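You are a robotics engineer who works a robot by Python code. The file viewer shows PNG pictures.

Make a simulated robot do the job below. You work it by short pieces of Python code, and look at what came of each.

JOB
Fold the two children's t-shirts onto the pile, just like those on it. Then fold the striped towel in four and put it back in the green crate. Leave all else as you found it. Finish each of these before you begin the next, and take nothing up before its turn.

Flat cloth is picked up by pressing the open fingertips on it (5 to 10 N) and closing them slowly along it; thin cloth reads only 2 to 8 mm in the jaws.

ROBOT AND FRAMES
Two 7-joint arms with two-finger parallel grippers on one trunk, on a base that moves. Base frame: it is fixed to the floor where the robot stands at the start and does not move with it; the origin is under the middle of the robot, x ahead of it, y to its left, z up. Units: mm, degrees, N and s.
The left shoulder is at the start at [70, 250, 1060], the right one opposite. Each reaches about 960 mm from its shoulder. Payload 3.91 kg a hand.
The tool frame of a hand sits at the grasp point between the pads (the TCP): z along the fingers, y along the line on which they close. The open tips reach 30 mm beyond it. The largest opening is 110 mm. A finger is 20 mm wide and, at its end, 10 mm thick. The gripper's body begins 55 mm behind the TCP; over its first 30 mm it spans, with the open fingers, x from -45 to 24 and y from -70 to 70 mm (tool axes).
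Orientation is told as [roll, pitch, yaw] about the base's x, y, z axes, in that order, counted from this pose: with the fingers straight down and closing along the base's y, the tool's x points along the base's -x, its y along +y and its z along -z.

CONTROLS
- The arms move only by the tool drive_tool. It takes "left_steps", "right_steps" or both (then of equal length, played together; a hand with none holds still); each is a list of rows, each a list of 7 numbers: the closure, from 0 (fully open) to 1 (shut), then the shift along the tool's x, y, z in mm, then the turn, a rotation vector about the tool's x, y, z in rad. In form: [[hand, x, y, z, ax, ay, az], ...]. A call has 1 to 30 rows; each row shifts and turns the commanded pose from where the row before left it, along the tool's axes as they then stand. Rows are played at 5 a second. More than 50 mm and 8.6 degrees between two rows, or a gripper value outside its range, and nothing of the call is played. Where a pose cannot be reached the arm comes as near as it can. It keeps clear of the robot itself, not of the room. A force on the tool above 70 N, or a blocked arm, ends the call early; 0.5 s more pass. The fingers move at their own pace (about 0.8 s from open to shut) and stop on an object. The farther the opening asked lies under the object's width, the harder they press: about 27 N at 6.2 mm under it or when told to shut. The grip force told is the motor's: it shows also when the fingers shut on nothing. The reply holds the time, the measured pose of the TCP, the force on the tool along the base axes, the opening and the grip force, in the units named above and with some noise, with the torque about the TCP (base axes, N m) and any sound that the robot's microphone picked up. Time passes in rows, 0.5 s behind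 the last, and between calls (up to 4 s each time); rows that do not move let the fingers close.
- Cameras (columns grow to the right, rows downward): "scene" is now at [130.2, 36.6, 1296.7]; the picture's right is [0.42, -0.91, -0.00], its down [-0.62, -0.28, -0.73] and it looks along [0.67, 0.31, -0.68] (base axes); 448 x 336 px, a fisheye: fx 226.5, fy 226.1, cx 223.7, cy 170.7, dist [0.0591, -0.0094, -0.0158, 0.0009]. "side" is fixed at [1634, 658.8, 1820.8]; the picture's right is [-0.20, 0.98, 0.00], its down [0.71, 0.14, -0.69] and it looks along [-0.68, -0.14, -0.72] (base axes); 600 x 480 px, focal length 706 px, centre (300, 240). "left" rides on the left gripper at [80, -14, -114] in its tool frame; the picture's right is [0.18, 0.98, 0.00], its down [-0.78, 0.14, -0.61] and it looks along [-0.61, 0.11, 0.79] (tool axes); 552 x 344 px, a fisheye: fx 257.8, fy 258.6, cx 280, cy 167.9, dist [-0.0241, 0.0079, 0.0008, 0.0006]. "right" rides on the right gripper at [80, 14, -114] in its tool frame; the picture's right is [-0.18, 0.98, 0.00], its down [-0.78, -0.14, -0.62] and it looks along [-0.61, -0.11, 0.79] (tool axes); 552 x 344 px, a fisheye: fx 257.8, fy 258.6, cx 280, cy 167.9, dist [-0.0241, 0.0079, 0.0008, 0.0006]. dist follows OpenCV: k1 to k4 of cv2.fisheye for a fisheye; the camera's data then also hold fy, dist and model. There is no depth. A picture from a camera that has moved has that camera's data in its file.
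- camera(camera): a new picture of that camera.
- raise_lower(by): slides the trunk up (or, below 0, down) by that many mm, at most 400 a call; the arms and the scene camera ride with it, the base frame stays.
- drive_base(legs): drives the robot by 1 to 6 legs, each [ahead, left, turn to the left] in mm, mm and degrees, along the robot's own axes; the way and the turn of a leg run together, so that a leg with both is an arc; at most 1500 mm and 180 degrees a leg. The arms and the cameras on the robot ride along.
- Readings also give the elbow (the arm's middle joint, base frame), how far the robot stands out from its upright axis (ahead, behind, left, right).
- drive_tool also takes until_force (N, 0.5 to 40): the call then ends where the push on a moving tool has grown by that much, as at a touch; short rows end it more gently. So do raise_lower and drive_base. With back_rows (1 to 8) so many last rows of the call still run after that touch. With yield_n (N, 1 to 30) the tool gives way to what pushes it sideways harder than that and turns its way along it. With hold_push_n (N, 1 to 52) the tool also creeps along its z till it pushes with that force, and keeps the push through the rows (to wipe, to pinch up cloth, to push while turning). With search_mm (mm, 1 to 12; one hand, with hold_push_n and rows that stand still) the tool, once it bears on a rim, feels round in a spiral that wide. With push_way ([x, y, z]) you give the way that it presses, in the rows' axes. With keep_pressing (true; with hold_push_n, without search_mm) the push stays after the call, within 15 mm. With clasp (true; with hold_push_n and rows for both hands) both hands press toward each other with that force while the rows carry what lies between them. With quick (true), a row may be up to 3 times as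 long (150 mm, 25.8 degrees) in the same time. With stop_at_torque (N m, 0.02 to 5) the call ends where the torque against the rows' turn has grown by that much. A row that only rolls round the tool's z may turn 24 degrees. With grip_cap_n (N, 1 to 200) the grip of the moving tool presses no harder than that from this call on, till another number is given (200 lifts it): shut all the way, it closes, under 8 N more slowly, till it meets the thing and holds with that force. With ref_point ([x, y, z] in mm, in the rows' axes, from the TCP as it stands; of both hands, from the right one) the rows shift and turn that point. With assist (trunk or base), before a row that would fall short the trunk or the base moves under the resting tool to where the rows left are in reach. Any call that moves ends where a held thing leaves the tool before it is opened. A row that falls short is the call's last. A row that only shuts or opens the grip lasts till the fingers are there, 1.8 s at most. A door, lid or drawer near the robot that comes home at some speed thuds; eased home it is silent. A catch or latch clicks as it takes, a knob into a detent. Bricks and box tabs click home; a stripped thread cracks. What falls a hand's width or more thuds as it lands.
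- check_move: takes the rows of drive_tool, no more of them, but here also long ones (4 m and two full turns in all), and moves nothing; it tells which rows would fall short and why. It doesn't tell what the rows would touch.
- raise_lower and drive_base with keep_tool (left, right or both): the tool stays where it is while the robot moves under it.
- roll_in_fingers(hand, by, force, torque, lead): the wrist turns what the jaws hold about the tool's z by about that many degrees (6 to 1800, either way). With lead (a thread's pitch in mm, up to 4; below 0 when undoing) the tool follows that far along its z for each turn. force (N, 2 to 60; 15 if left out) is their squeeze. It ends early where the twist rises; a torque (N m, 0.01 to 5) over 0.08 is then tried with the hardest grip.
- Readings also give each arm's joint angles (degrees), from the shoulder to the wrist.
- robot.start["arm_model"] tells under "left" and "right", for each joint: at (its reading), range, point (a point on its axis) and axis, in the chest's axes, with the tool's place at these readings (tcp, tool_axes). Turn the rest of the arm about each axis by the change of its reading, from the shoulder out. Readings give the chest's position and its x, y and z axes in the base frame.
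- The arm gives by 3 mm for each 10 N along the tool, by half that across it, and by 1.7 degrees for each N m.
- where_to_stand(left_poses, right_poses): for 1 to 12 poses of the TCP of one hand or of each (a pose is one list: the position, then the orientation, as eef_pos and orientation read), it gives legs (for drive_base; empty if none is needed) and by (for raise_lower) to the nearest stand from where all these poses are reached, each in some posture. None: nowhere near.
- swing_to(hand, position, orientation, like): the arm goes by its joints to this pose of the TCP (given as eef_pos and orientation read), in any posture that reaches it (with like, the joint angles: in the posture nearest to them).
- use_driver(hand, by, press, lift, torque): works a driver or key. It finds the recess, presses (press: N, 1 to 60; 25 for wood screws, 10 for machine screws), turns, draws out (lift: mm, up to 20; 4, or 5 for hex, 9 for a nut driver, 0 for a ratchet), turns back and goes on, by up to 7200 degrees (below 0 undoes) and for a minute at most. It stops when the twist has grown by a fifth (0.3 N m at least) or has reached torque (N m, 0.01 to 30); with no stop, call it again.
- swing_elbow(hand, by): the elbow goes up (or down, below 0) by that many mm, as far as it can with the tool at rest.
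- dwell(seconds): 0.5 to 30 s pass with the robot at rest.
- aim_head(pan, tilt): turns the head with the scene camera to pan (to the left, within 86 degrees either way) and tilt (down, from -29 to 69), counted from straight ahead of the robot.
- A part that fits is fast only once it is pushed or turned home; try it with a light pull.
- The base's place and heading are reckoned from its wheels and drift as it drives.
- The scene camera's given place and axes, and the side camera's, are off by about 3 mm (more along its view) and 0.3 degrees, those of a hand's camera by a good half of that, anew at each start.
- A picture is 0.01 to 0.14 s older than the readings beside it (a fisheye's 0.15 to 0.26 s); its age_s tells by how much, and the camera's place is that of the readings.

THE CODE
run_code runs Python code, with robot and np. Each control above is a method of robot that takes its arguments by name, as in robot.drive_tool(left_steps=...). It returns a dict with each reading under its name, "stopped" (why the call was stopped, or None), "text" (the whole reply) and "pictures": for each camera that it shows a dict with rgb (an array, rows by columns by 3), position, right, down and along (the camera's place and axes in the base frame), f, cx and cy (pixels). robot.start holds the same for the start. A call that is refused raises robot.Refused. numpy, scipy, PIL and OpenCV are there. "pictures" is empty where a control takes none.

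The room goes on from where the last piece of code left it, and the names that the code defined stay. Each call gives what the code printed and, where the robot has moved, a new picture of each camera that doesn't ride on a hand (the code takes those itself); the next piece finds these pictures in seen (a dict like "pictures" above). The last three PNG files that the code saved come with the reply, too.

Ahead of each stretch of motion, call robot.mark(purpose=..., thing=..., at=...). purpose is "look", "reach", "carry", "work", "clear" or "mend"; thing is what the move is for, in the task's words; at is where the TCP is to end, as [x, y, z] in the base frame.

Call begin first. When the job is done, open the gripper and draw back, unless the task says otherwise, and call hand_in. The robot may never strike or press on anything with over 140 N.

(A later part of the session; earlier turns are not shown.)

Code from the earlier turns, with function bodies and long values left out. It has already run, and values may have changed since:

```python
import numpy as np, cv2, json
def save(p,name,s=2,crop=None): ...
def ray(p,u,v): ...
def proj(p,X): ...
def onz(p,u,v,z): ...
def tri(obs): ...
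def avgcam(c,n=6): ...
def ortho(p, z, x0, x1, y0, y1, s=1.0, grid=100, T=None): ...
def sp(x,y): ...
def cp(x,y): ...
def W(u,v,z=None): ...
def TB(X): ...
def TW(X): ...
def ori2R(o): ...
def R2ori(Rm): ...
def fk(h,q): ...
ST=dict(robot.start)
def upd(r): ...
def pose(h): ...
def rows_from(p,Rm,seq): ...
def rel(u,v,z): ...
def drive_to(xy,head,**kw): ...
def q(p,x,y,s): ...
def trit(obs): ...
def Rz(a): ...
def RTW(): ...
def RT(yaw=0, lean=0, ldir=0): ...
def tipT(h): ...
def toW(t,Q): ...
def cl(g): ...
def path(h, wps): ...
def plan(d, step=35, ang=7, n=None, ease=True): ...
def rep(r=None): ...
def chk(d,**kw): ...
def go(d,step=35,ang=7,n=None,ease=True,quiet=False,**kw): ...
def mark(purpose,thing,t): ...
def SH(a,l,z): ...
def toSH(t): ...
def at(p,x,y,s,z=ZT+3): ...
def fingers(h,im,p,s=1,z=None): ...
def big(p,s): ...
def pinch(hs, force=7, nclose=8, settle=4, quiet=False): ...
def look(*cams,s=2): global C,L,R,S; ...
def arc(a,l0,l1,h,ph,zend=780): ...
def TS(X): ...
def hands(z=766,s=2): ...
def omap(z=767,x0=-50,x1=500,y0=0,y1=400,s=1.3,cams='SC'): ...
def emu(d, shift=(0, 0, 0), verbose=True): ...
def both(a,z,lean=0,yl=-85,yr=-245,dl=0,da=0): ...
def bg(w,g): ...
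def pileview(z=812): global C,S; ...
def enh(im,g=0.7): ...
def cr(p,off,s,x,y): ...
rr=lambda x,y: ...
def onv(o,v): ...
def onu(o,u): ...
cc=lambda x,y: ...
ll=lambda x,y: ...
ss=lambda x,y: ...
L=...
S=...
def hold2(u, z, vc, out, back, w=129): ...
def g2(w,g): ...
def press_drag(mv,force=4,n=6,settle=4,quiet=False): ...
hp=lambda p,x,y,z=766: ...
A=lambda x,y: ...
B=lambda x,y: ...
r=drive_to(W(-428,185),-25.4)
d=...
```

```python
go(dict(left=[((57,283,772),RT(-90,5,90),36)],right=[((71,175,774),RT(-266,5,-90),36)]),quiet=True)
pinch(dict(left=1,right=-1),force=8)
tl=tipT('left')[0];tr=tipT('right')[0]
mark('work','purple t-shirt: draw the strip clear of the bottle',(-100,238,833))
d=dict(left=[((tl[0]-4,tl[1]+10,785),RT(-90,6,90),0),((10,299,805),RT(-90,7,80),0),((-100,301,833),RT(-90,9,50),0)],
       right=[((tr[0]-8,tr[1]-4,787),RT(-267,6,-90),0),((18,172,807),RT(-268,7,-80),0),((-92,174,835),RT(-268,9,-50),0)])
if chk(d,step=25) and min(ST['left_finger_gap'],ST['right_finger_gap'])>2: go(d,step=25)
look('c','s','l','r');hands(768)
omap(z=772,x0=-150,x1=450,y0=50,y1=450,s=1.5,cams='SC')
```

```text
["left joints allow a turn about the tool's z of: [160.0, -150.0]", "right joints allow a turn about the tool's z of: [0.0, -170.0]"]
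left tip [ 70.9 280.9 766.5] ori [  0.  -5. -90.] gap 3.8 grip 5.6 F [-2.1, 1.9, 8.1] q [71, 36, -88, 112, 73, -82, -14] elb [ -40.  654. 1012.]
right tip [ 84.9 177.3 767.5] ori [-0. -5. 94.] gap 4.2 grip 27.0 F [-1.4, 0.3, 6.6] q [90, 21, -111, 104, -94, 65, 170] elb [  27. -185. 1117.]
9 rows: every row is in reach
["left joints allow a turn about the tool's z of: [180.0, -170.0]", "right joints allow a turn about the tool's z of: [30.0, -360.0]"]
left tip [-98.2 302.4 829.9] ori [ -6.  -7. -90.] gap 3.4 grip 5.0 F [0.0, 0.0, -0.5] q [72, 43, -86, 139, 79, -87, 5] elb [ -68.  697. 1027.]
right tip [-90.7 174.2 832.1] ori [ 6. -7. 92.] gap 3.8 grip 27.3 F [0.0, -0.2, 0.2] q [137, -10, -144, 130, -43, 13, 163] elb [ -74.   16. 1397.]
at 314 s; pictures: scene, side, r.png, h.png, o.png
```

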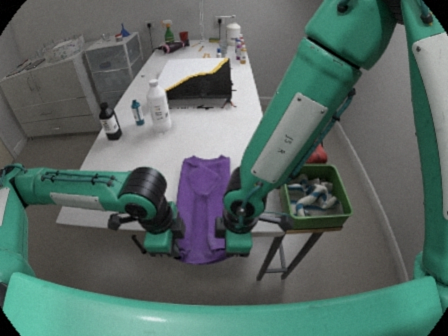

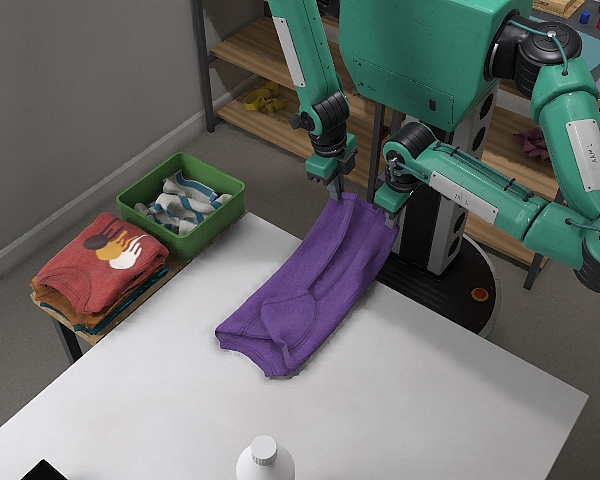

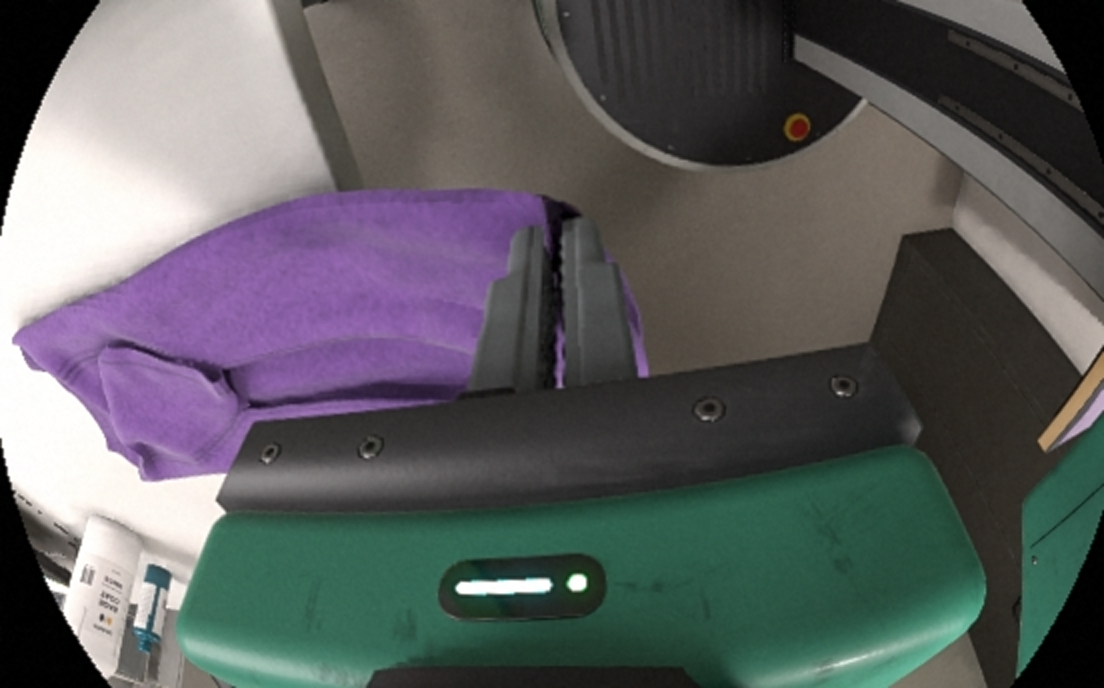

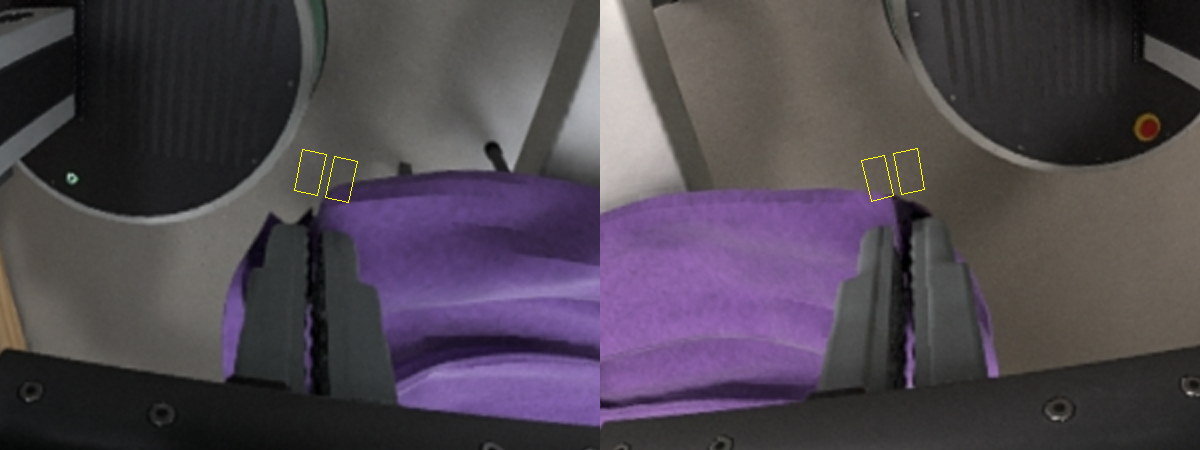

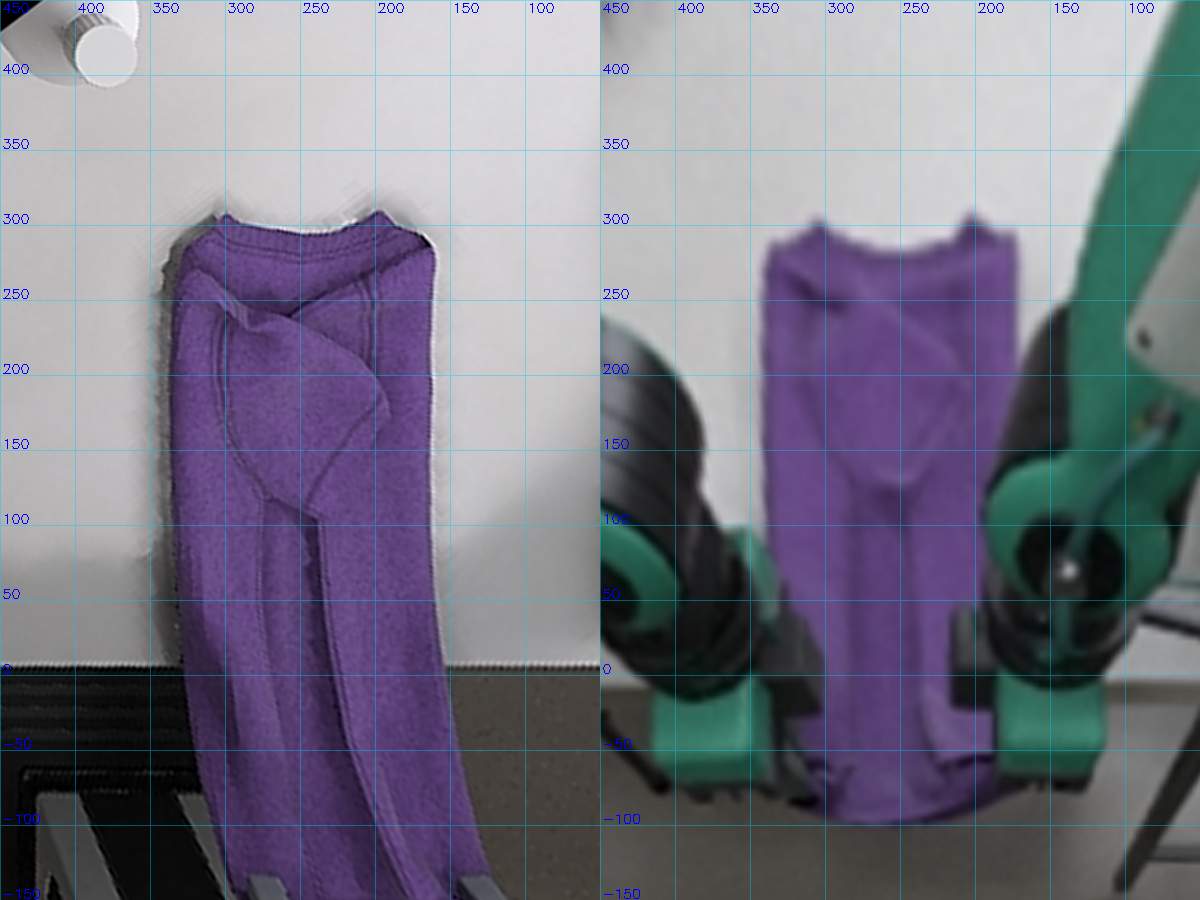

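```python
mark('work','purple t-shirt: fold the hem up to the collar',(250,252,795))
pts=[(-50,882,241,8),(20,916,245,10),(100,922,248,15),(172,892,250,21),(222,842,252,26),(250,798,252,30)]
def leanR(yaw,fw,side): 
    return RT(yaw,np.hypot(fw,side),np.degrees(np.arctan2(side,fw)))
d=dict(left=[((u-4,v+65,z-2),leanR(-90,f,7),0) for u,z,v,f in pts],right=[((u+1,v-65,z),leanR(-268,f,-7),0) for u,z,v,f in pts])
if chk(d,step=28): go(d,step=28)
look('c','s','l','r');hands(780)
omap(z=775,x0=-50,x1=450,y0=50,y1=450,s=1.7,cams='SC')
```

```text
18 rows: every row is in reach
["left joints allow a turn about the tool's z of: [110.0, -230.0]", "right joints allow a turn about the tool's z of: [60.0, -290.0]"]
left tip [245.6 316.  796. ] ori [-30.  -6. -88.] gap 3.4 grip 4.6 F [-0.2, 0.5, -0.5] q [77, 14, -84, 45, 100, -106, -57] elb [  27.  513. 1035.]
right tip [252.4 185.8 798.6] ori [30. -8. 90.] gap 3.8 grip 26.7 F [-0.3, -0.5, 0.4] q [88, -5, -124, 30, -39, 94, 116] elb [  42.  -10. 1097.]
at 318 s; pictures: scene, side, r.png, h.png, o.png
```

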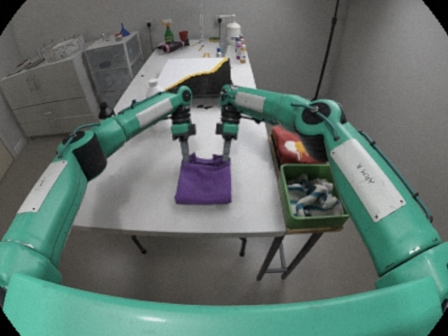

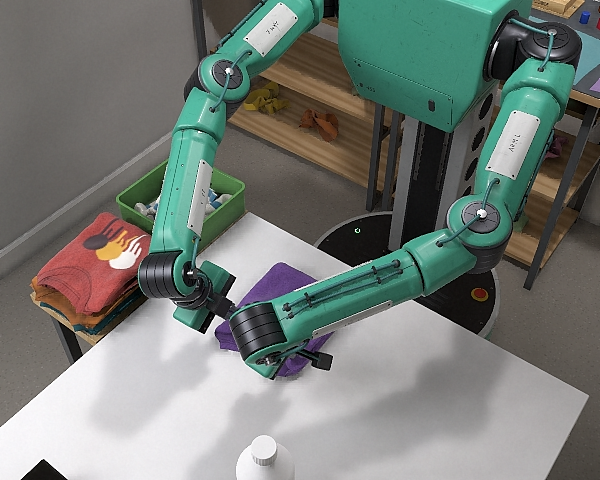

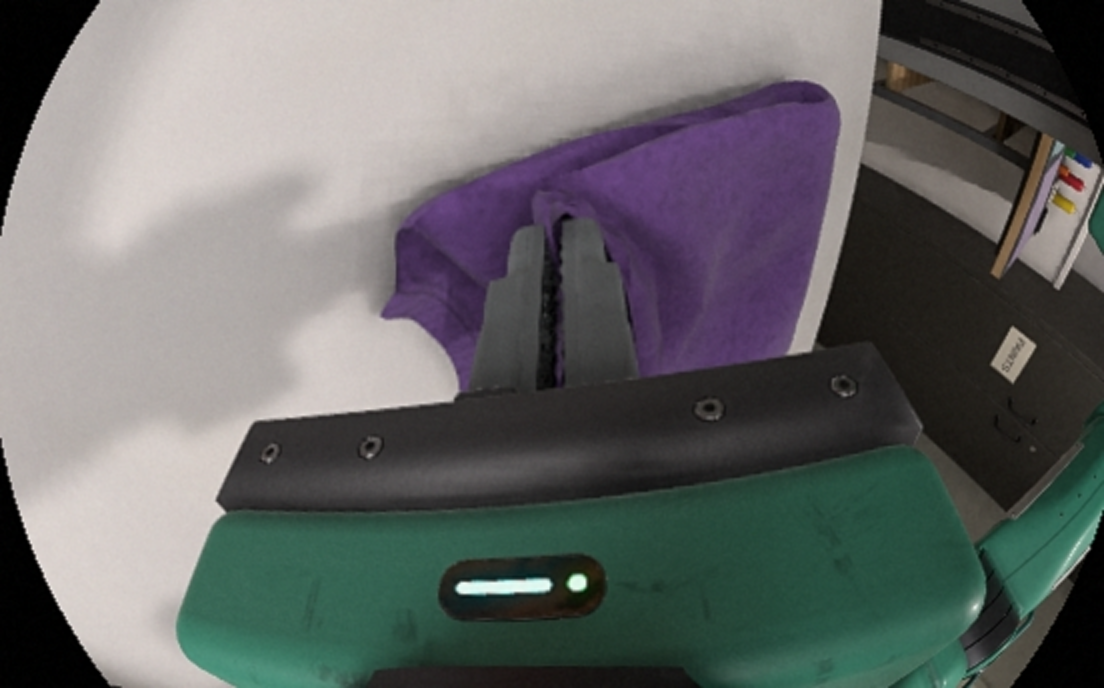

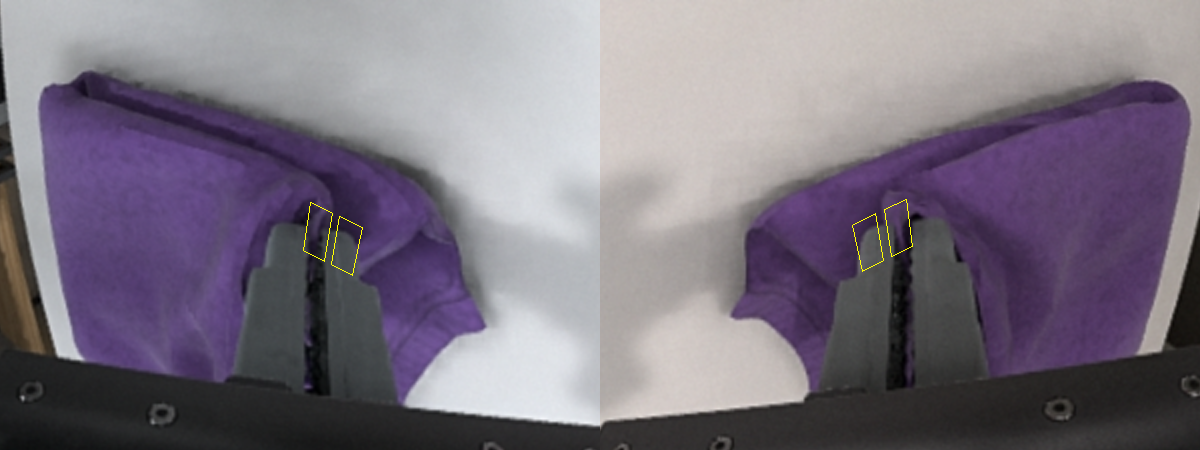

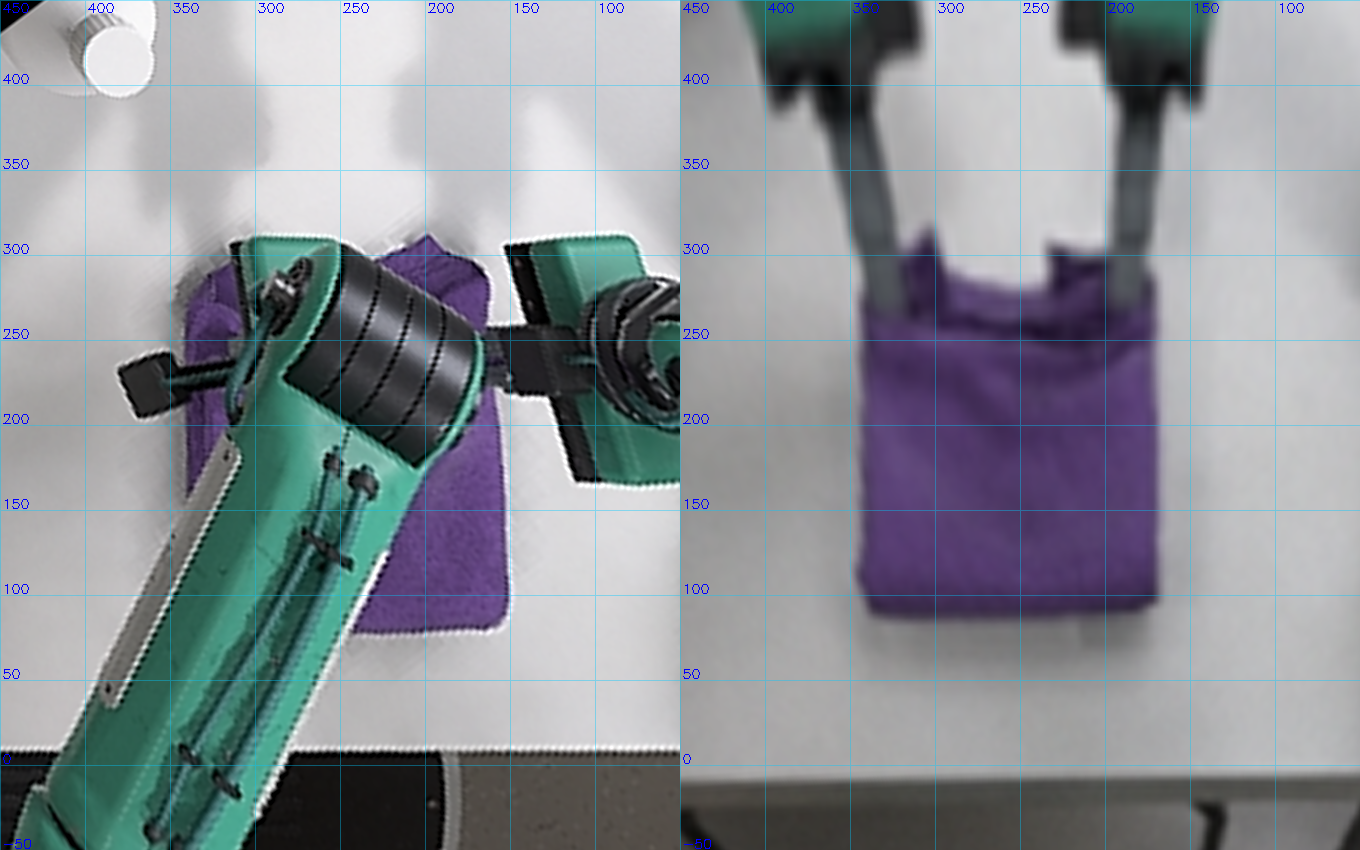

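```python
mark('clear','purple t-shirt: hem',(290,252,840))
pts=[(254,799,27,22),(268,791,17,26),(292,786,8,26),(306,790,2,26),(290,835,-4,36)]
d=dict(left=[((u-4,316,z-2),leanR(-90,f,7),g) for u,z,f,g in pts],right=[((u+2,186,z),leanR(-268,f,-7),g) for u,z,f,g in pts])
if chk(d,step=22,ang=5): go(d,step=22,ang=5)
look('c','s','l','r');hands(780)
omap(z=778,x0=-50,x1=450,y0=50,y1=450,s=1.7,cams='SC')
```

```text
10 rows: every row is in reach
["left joints allow a turn about the tool's z of: [130.0, -220.0]", "right joints allow a turn about the tool's z of: [40.0, -310.0]"]
left tip [286.  317.1 832.6] ori [  4.  -7. -90.] gap 36.1 grip 0.0 F [0.0, 0.0, -0.1] q [81, 27, -85, 76, 83, -81, -42] elb [   2.  605. 1063.]
right tip [290.9 185.7 834.2] ori [-4. -7. 92.] gap 35.7 grip 0.0 F [-0.3, -0.5, 0.4] q [104, 6, -127, 66, -59, 57, 136] elb [  37.  -87. 1205.]
at 320 s; pictures: scene, side, r.png, h.png, o.png
```

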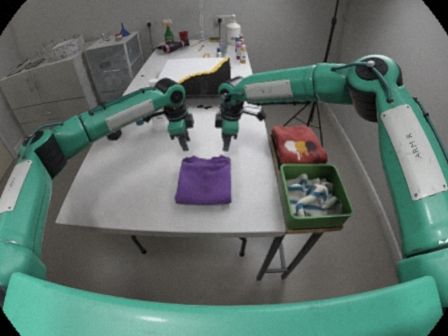

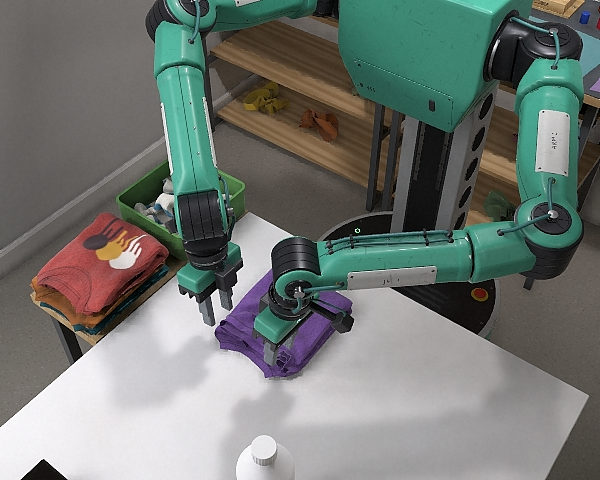

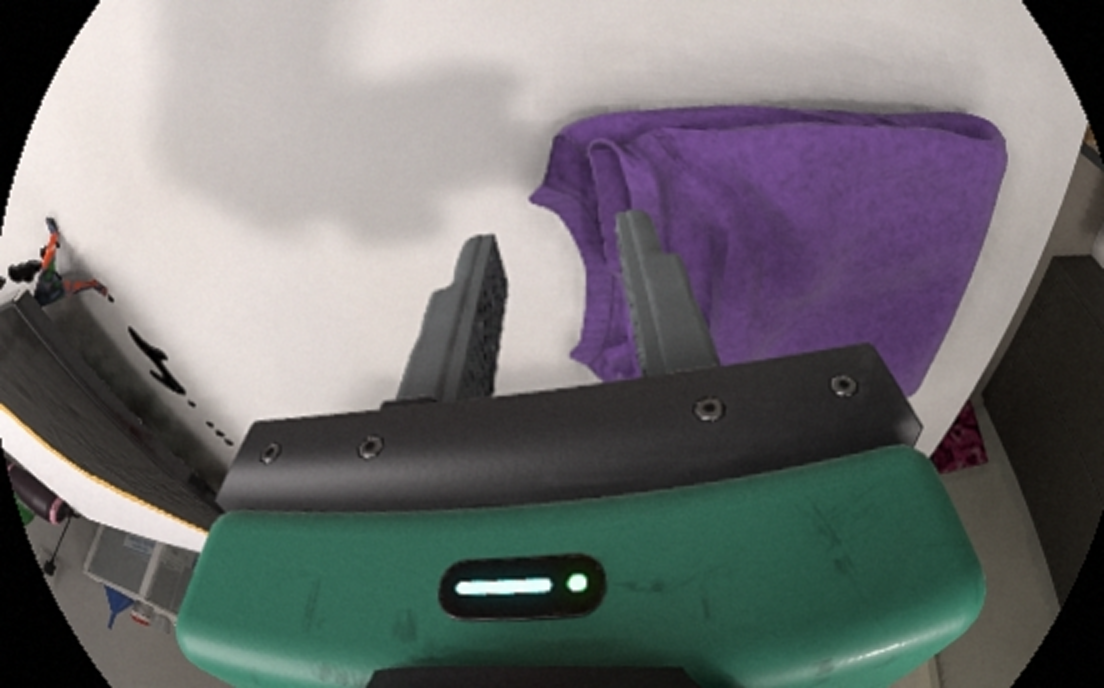

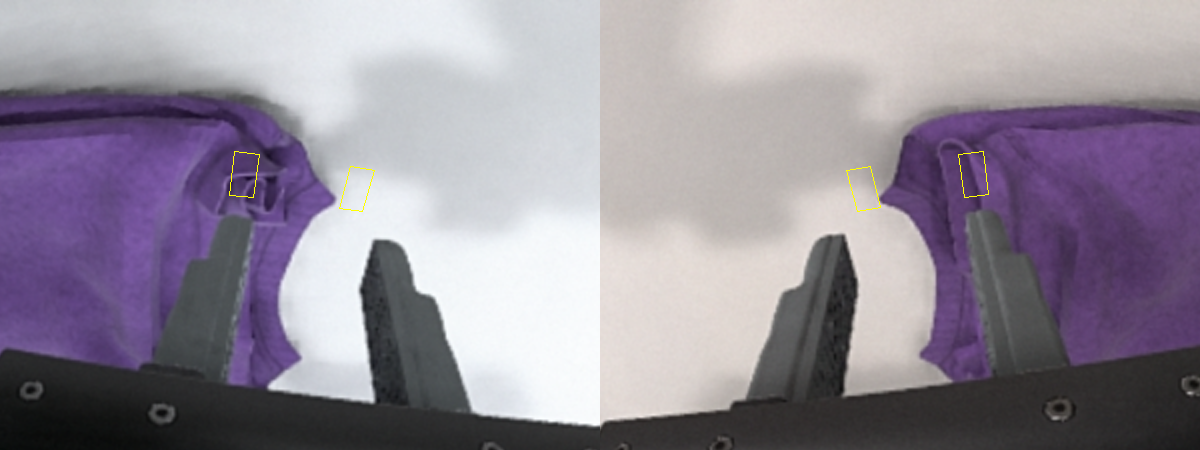

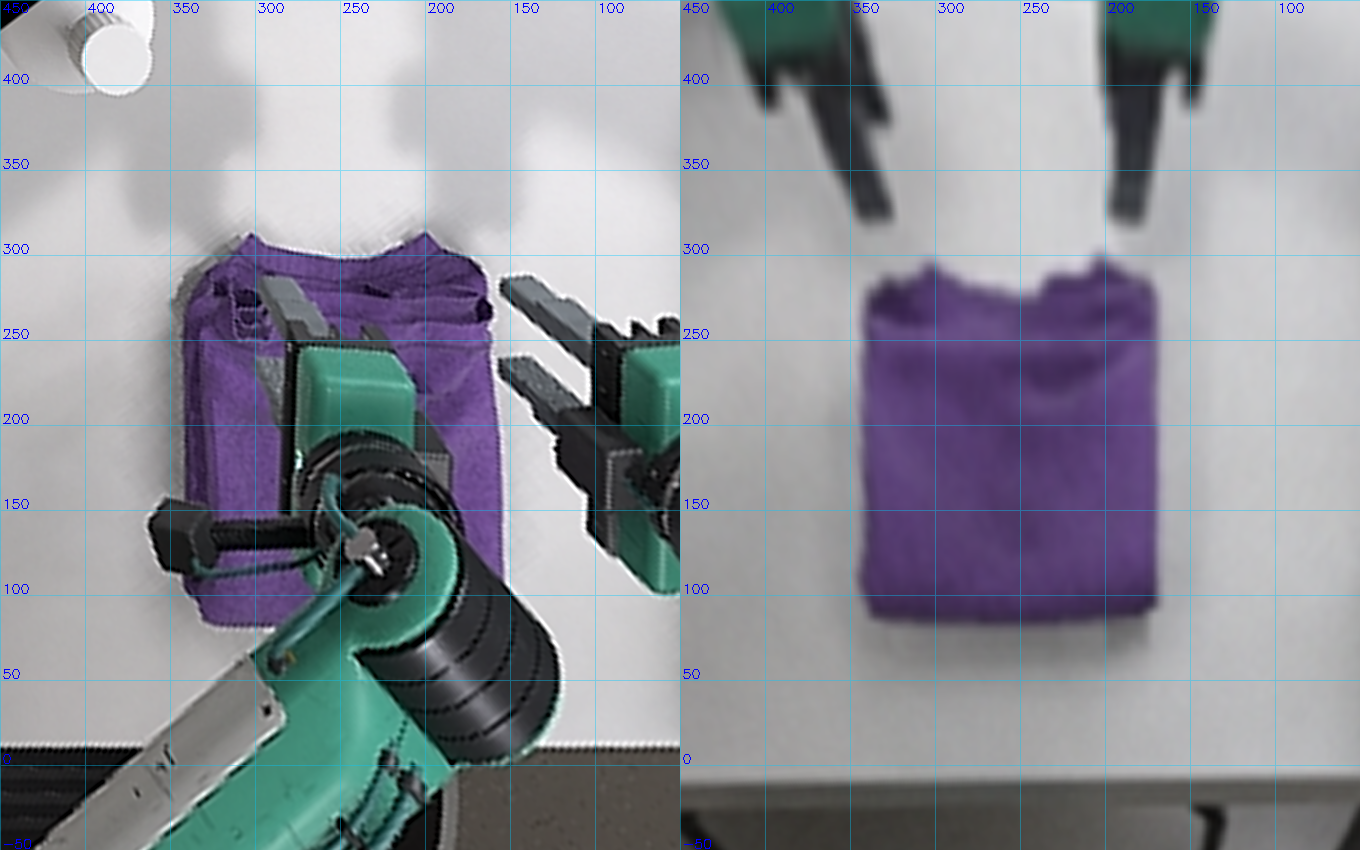

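```python
mark('work','purple t-shirt: wipe the hem flat',(298,254,783))
dl=[((250,290,838),RT(-55,6,120),65),((215,258,818),RT(-15,4,170),92),((220,254,790),RT(0,2,180),94),((255,254,786),RT(0,2,180),94),((296,254,781),RT(0,2,180),94),((300,254,805),RT(0,2,180),94),((235,253,830),RT(0,2,180),92),((178,252,812),RT(0,0,180),90)]
dr=[((235,115,865),RT(-250,7,-100),40),((165,70,885),RT(-215,8,-130),45),((120,60,892),RT(-190,10,-150),50),((85,60,895),RT(-168,13,-170),55),((50,65,895),RT(-146,18,180),60),((30,70,893),RT(-134,22,180),62),((-10,90,885),RT(-112,32,180),66),((-45,120,870),RT(-95,44,180),70)]
d=dict(left=dl,right=dr)
if chk(d,step=30,ang=8): go(d,step=30,ang=8)
look('c','s','l','r');hands(785)
omap(z=778,x0=-50,x1=450,y0=50,y1=450,s=1.7,cams='SC')
```

```text
36 rows: right hand would fall short: row 16, 17, 18 (row 16: joint 4 at its end (1 is at the shoulder); short by 20.0 mm and 8.0 degrees; the last pose is in reach with the trunk moved by 50.0 mm; with assist the robot looks for a place from which the rows are in reach)
at 320 s; pictures: scene, side, r.png, h.png, o.png
```

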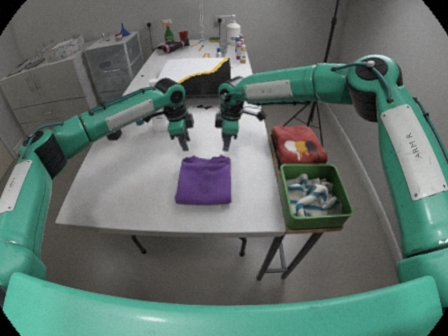

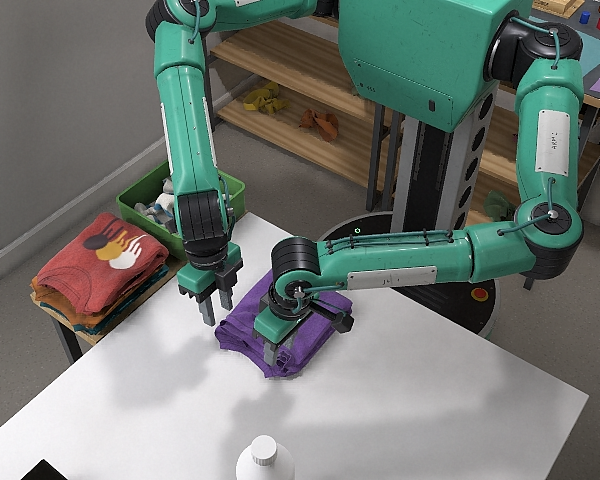

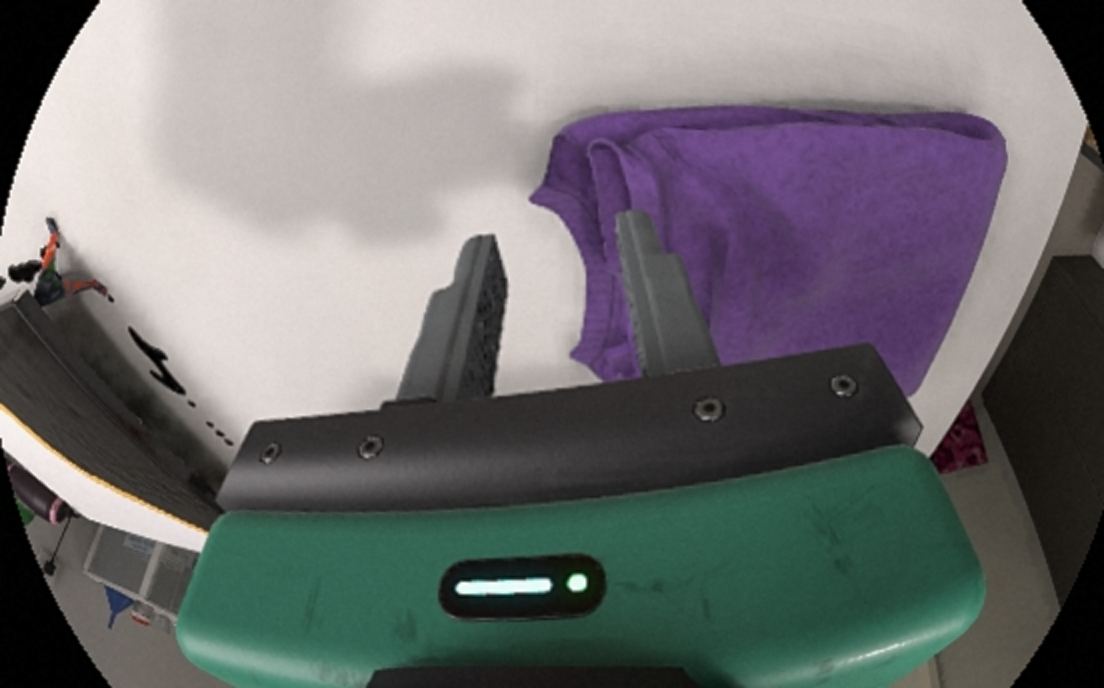

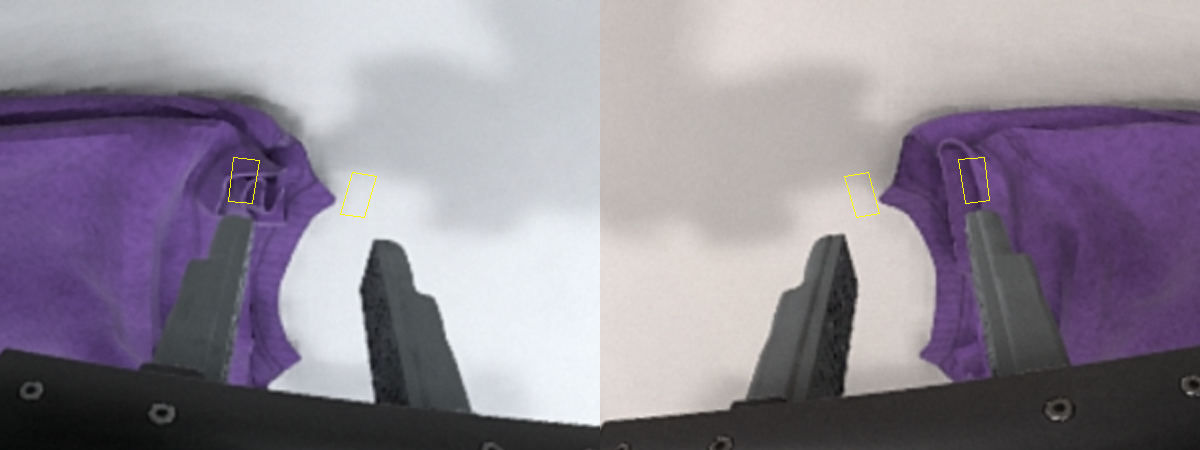

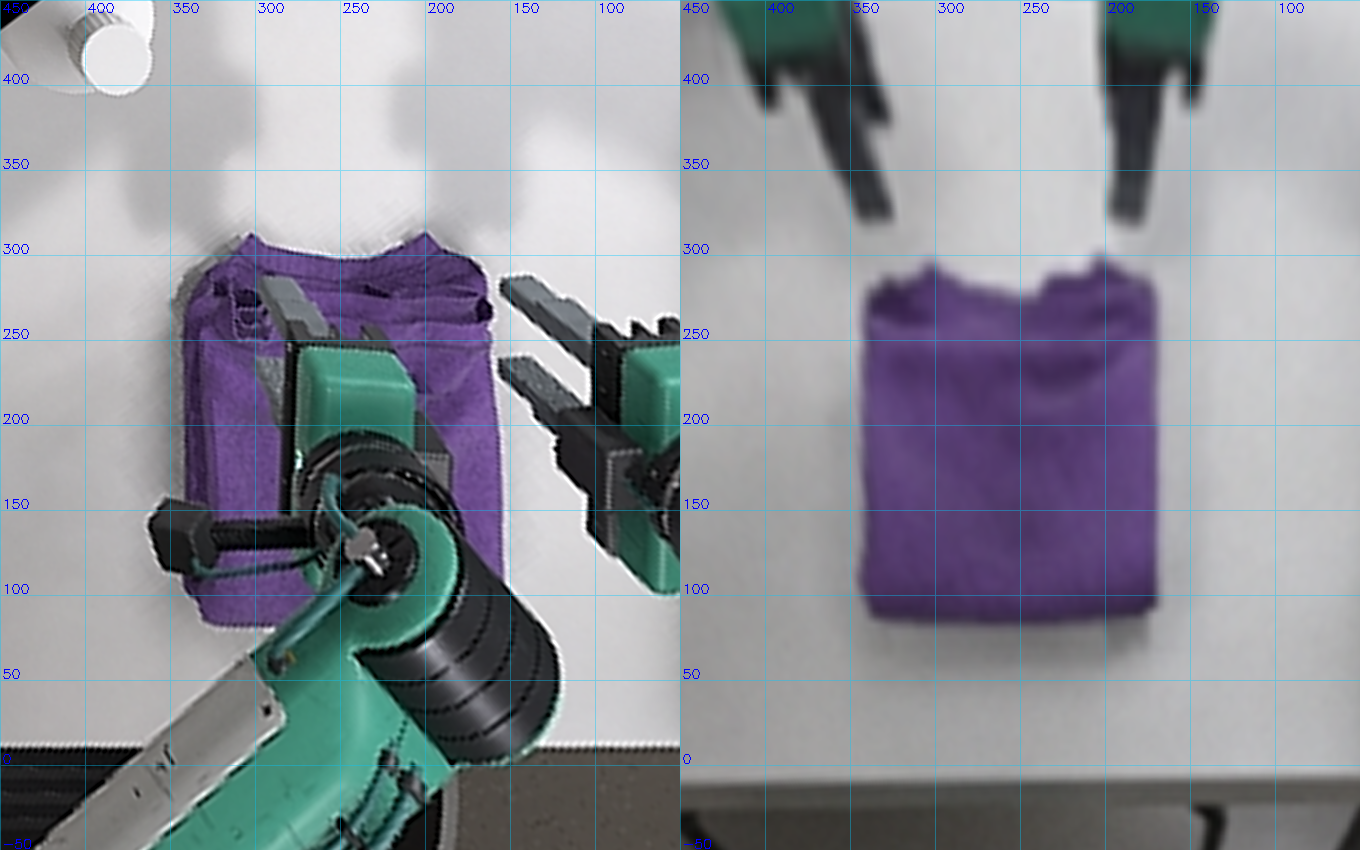

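```python
dr=[((235,115,865),RT(-250,7,-100),40),((180,65,885),RT(-218,8,-130),45),((150,50,890),RT(-196,9,-150),50),((125,42,892),RT(-178,10,-170),55),((105,38,892),RT(-160,11,180),60),((95,36,892),RT(-150,12,180),62),((82,34,890),RT(-130,14,180),66),((70,32,888),RT(-110,16,180),70)]
d=dict(left=dl,right=dr)
if chk(d,step=30,ang=8): go(d,step=30,ang=8)
look('c','s','l','r');hands(785)
omap(z=778,x0=-50,x1=450,y0=50,y1=450,s=1.7,cams='SC')
```

```text
33 rows: every row is in reach
["left joints allow a turn about the tool's z of: [230.0, -120.0]", "right joints allow a turn about the tool's z of: [150.0, -190.0]"]
left tip [177.3 250.5 812.4] ori [ 0.  0. -0.] gap 90.1 grip 0.1 F [-0.2, 0.3, -0.1] q [76, 24, -84, 91, 78, -91, 66] elb [   6.  581. 1036.]
right tip [ 69.4  32.2 888.4] ori [  15.    6. -109.] gap 70.7 grip 0.1 F [0.0, -0.4, 0.3] q [118, 38, -126, 128, -100, 62, 21] elb [ -60. -293. 1268.]
at 329 s; pictures: scene, side, r.png, h.png, o.png
```

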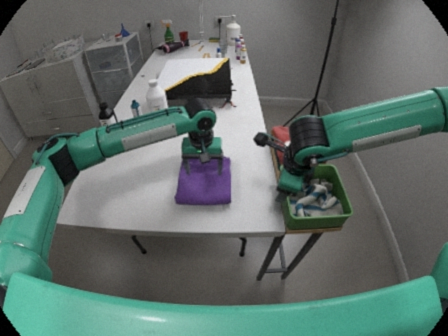

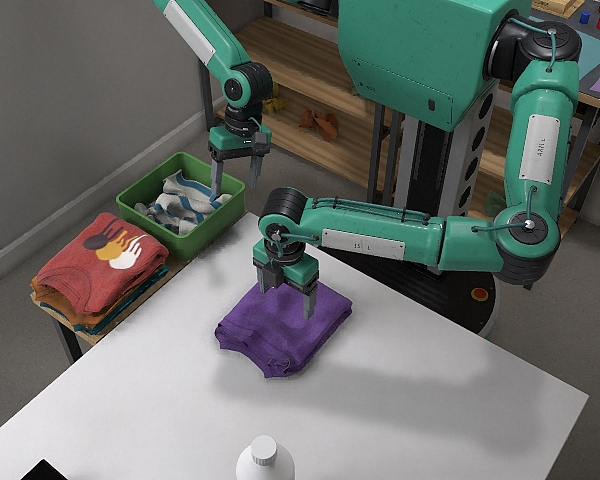

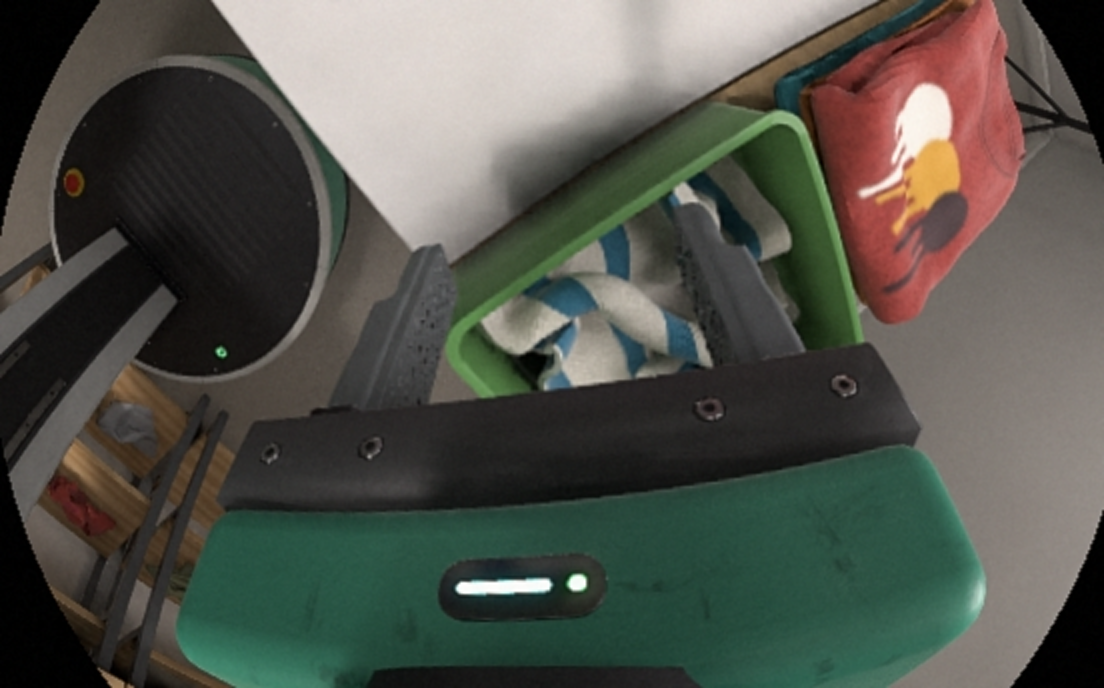

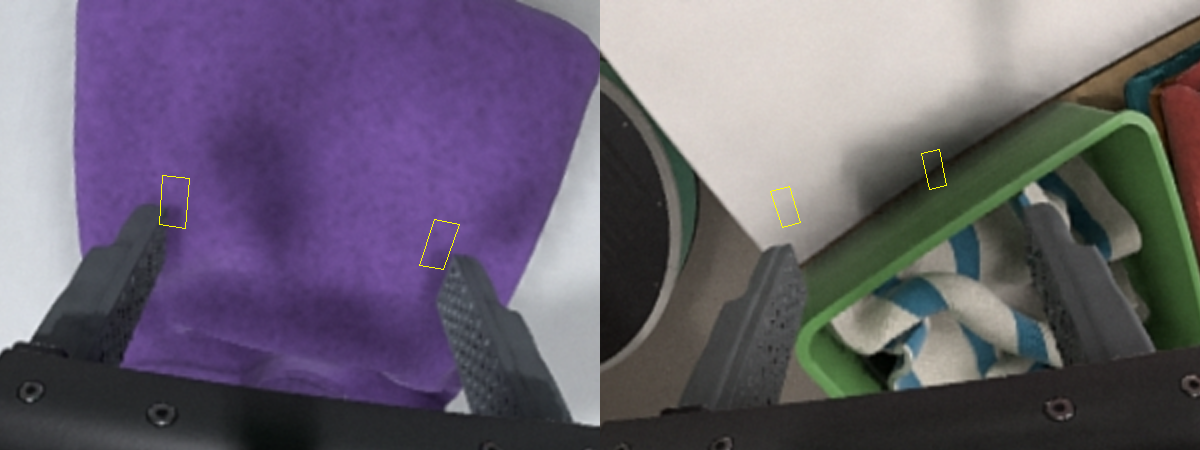

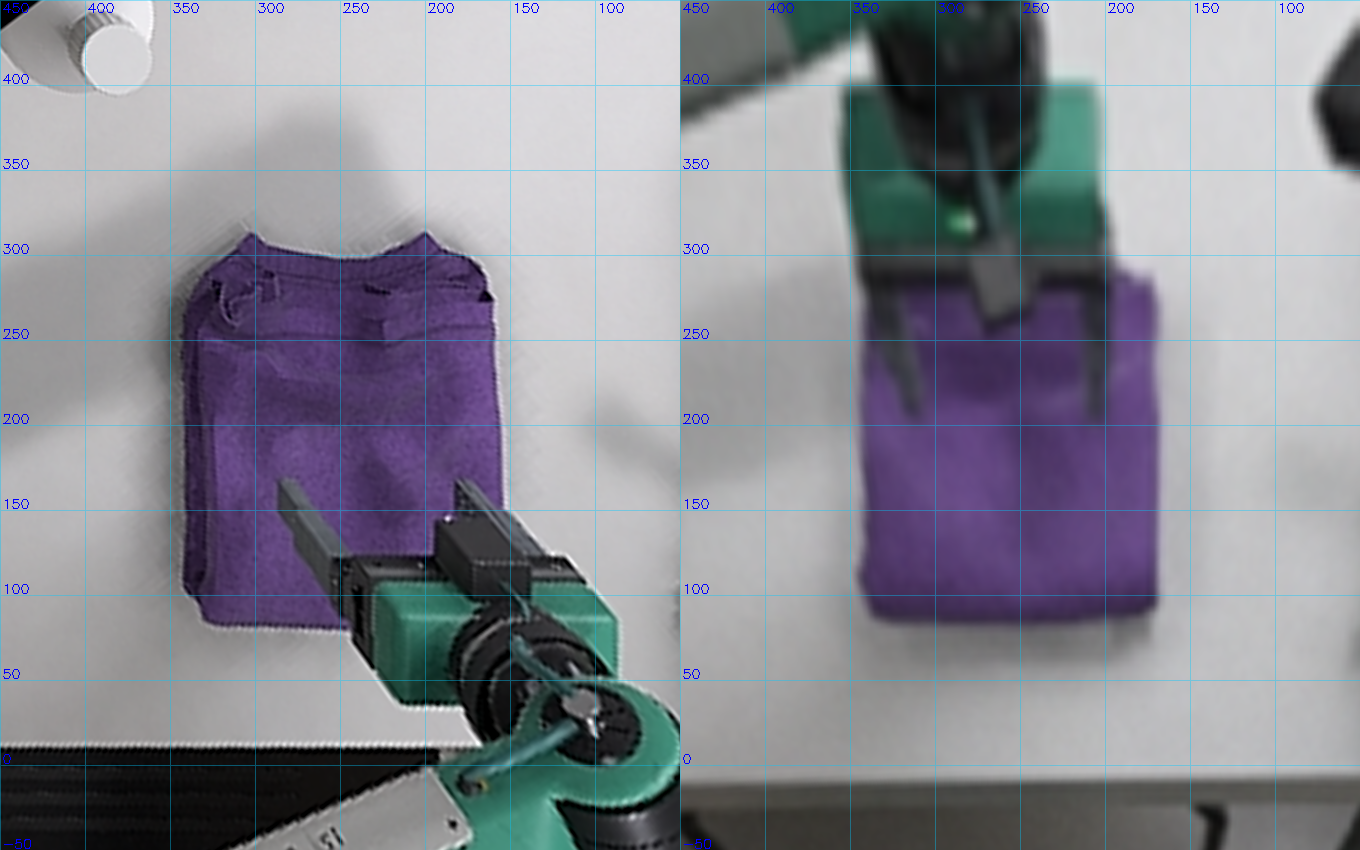

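```python
mark('work','purple t-shirt: slide the packet to the table edge',(42,223,772))
go(dict(left=[((168,252,780),RT(0,0,180),90)]),quiet=True)
press_drag(dict(left=(-126,-29)),force=4,n=9,settle=3)
mark('reach','purple t-shirt: folded edge',(-50,223,790))
d=dict(left=[((42,223,805),RT(0,0,180),90),((90,300,850),RT(-5,4,120),80),((130,400,865),RT(-15,6,100),70),((140,440,870),RT(-20,6,100),60)],
       right=[((68,36,886),RT(-108,17,180),70),((45,80,878),RT(-98,25,180),70),((-25,165,840),RT(-92,42,180),70),((-62,223,797),RT(-90,55,180),70)])
if chk(d): go(d)
look('c','s','l','r')
omap(z=778,x0=-150,x1=300,y0=50,y1=450,s=1.7,cams='SC')
```

```text
["left joints allow a turn about the tool's z of: [260.0, -100.0]"]
left tip [ 42.3 223.5 773.8] ori [ 0. -0. -0.] gap 90.1 grip 0.0 F [1.7, -0.1, 4.0] q [69, 25, -87, 112, 70, -92, 85] elb [-11. 590. 991.]
right tip [ 69.3  32.1 888.6] ori [  15.    6. -109.] gap 70.7 grip 0.0 F [0.0, -0.6, 0.3] q [118, 38, -126, 128, -100, 62, 21] elb [ -60. -293. 1268.]
12 rows: right hand would fall short: row 12 (row 12: the arm would meet the robot's body; short by 14.0 mm and 2.0 degrees; the last pose is in reach with the trunk moved by 50.0 mm; with assist the robot looks for a place from which the rows are in reach)
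at 333 s; pictures: scene, side, l.png, r.png, o.png
```

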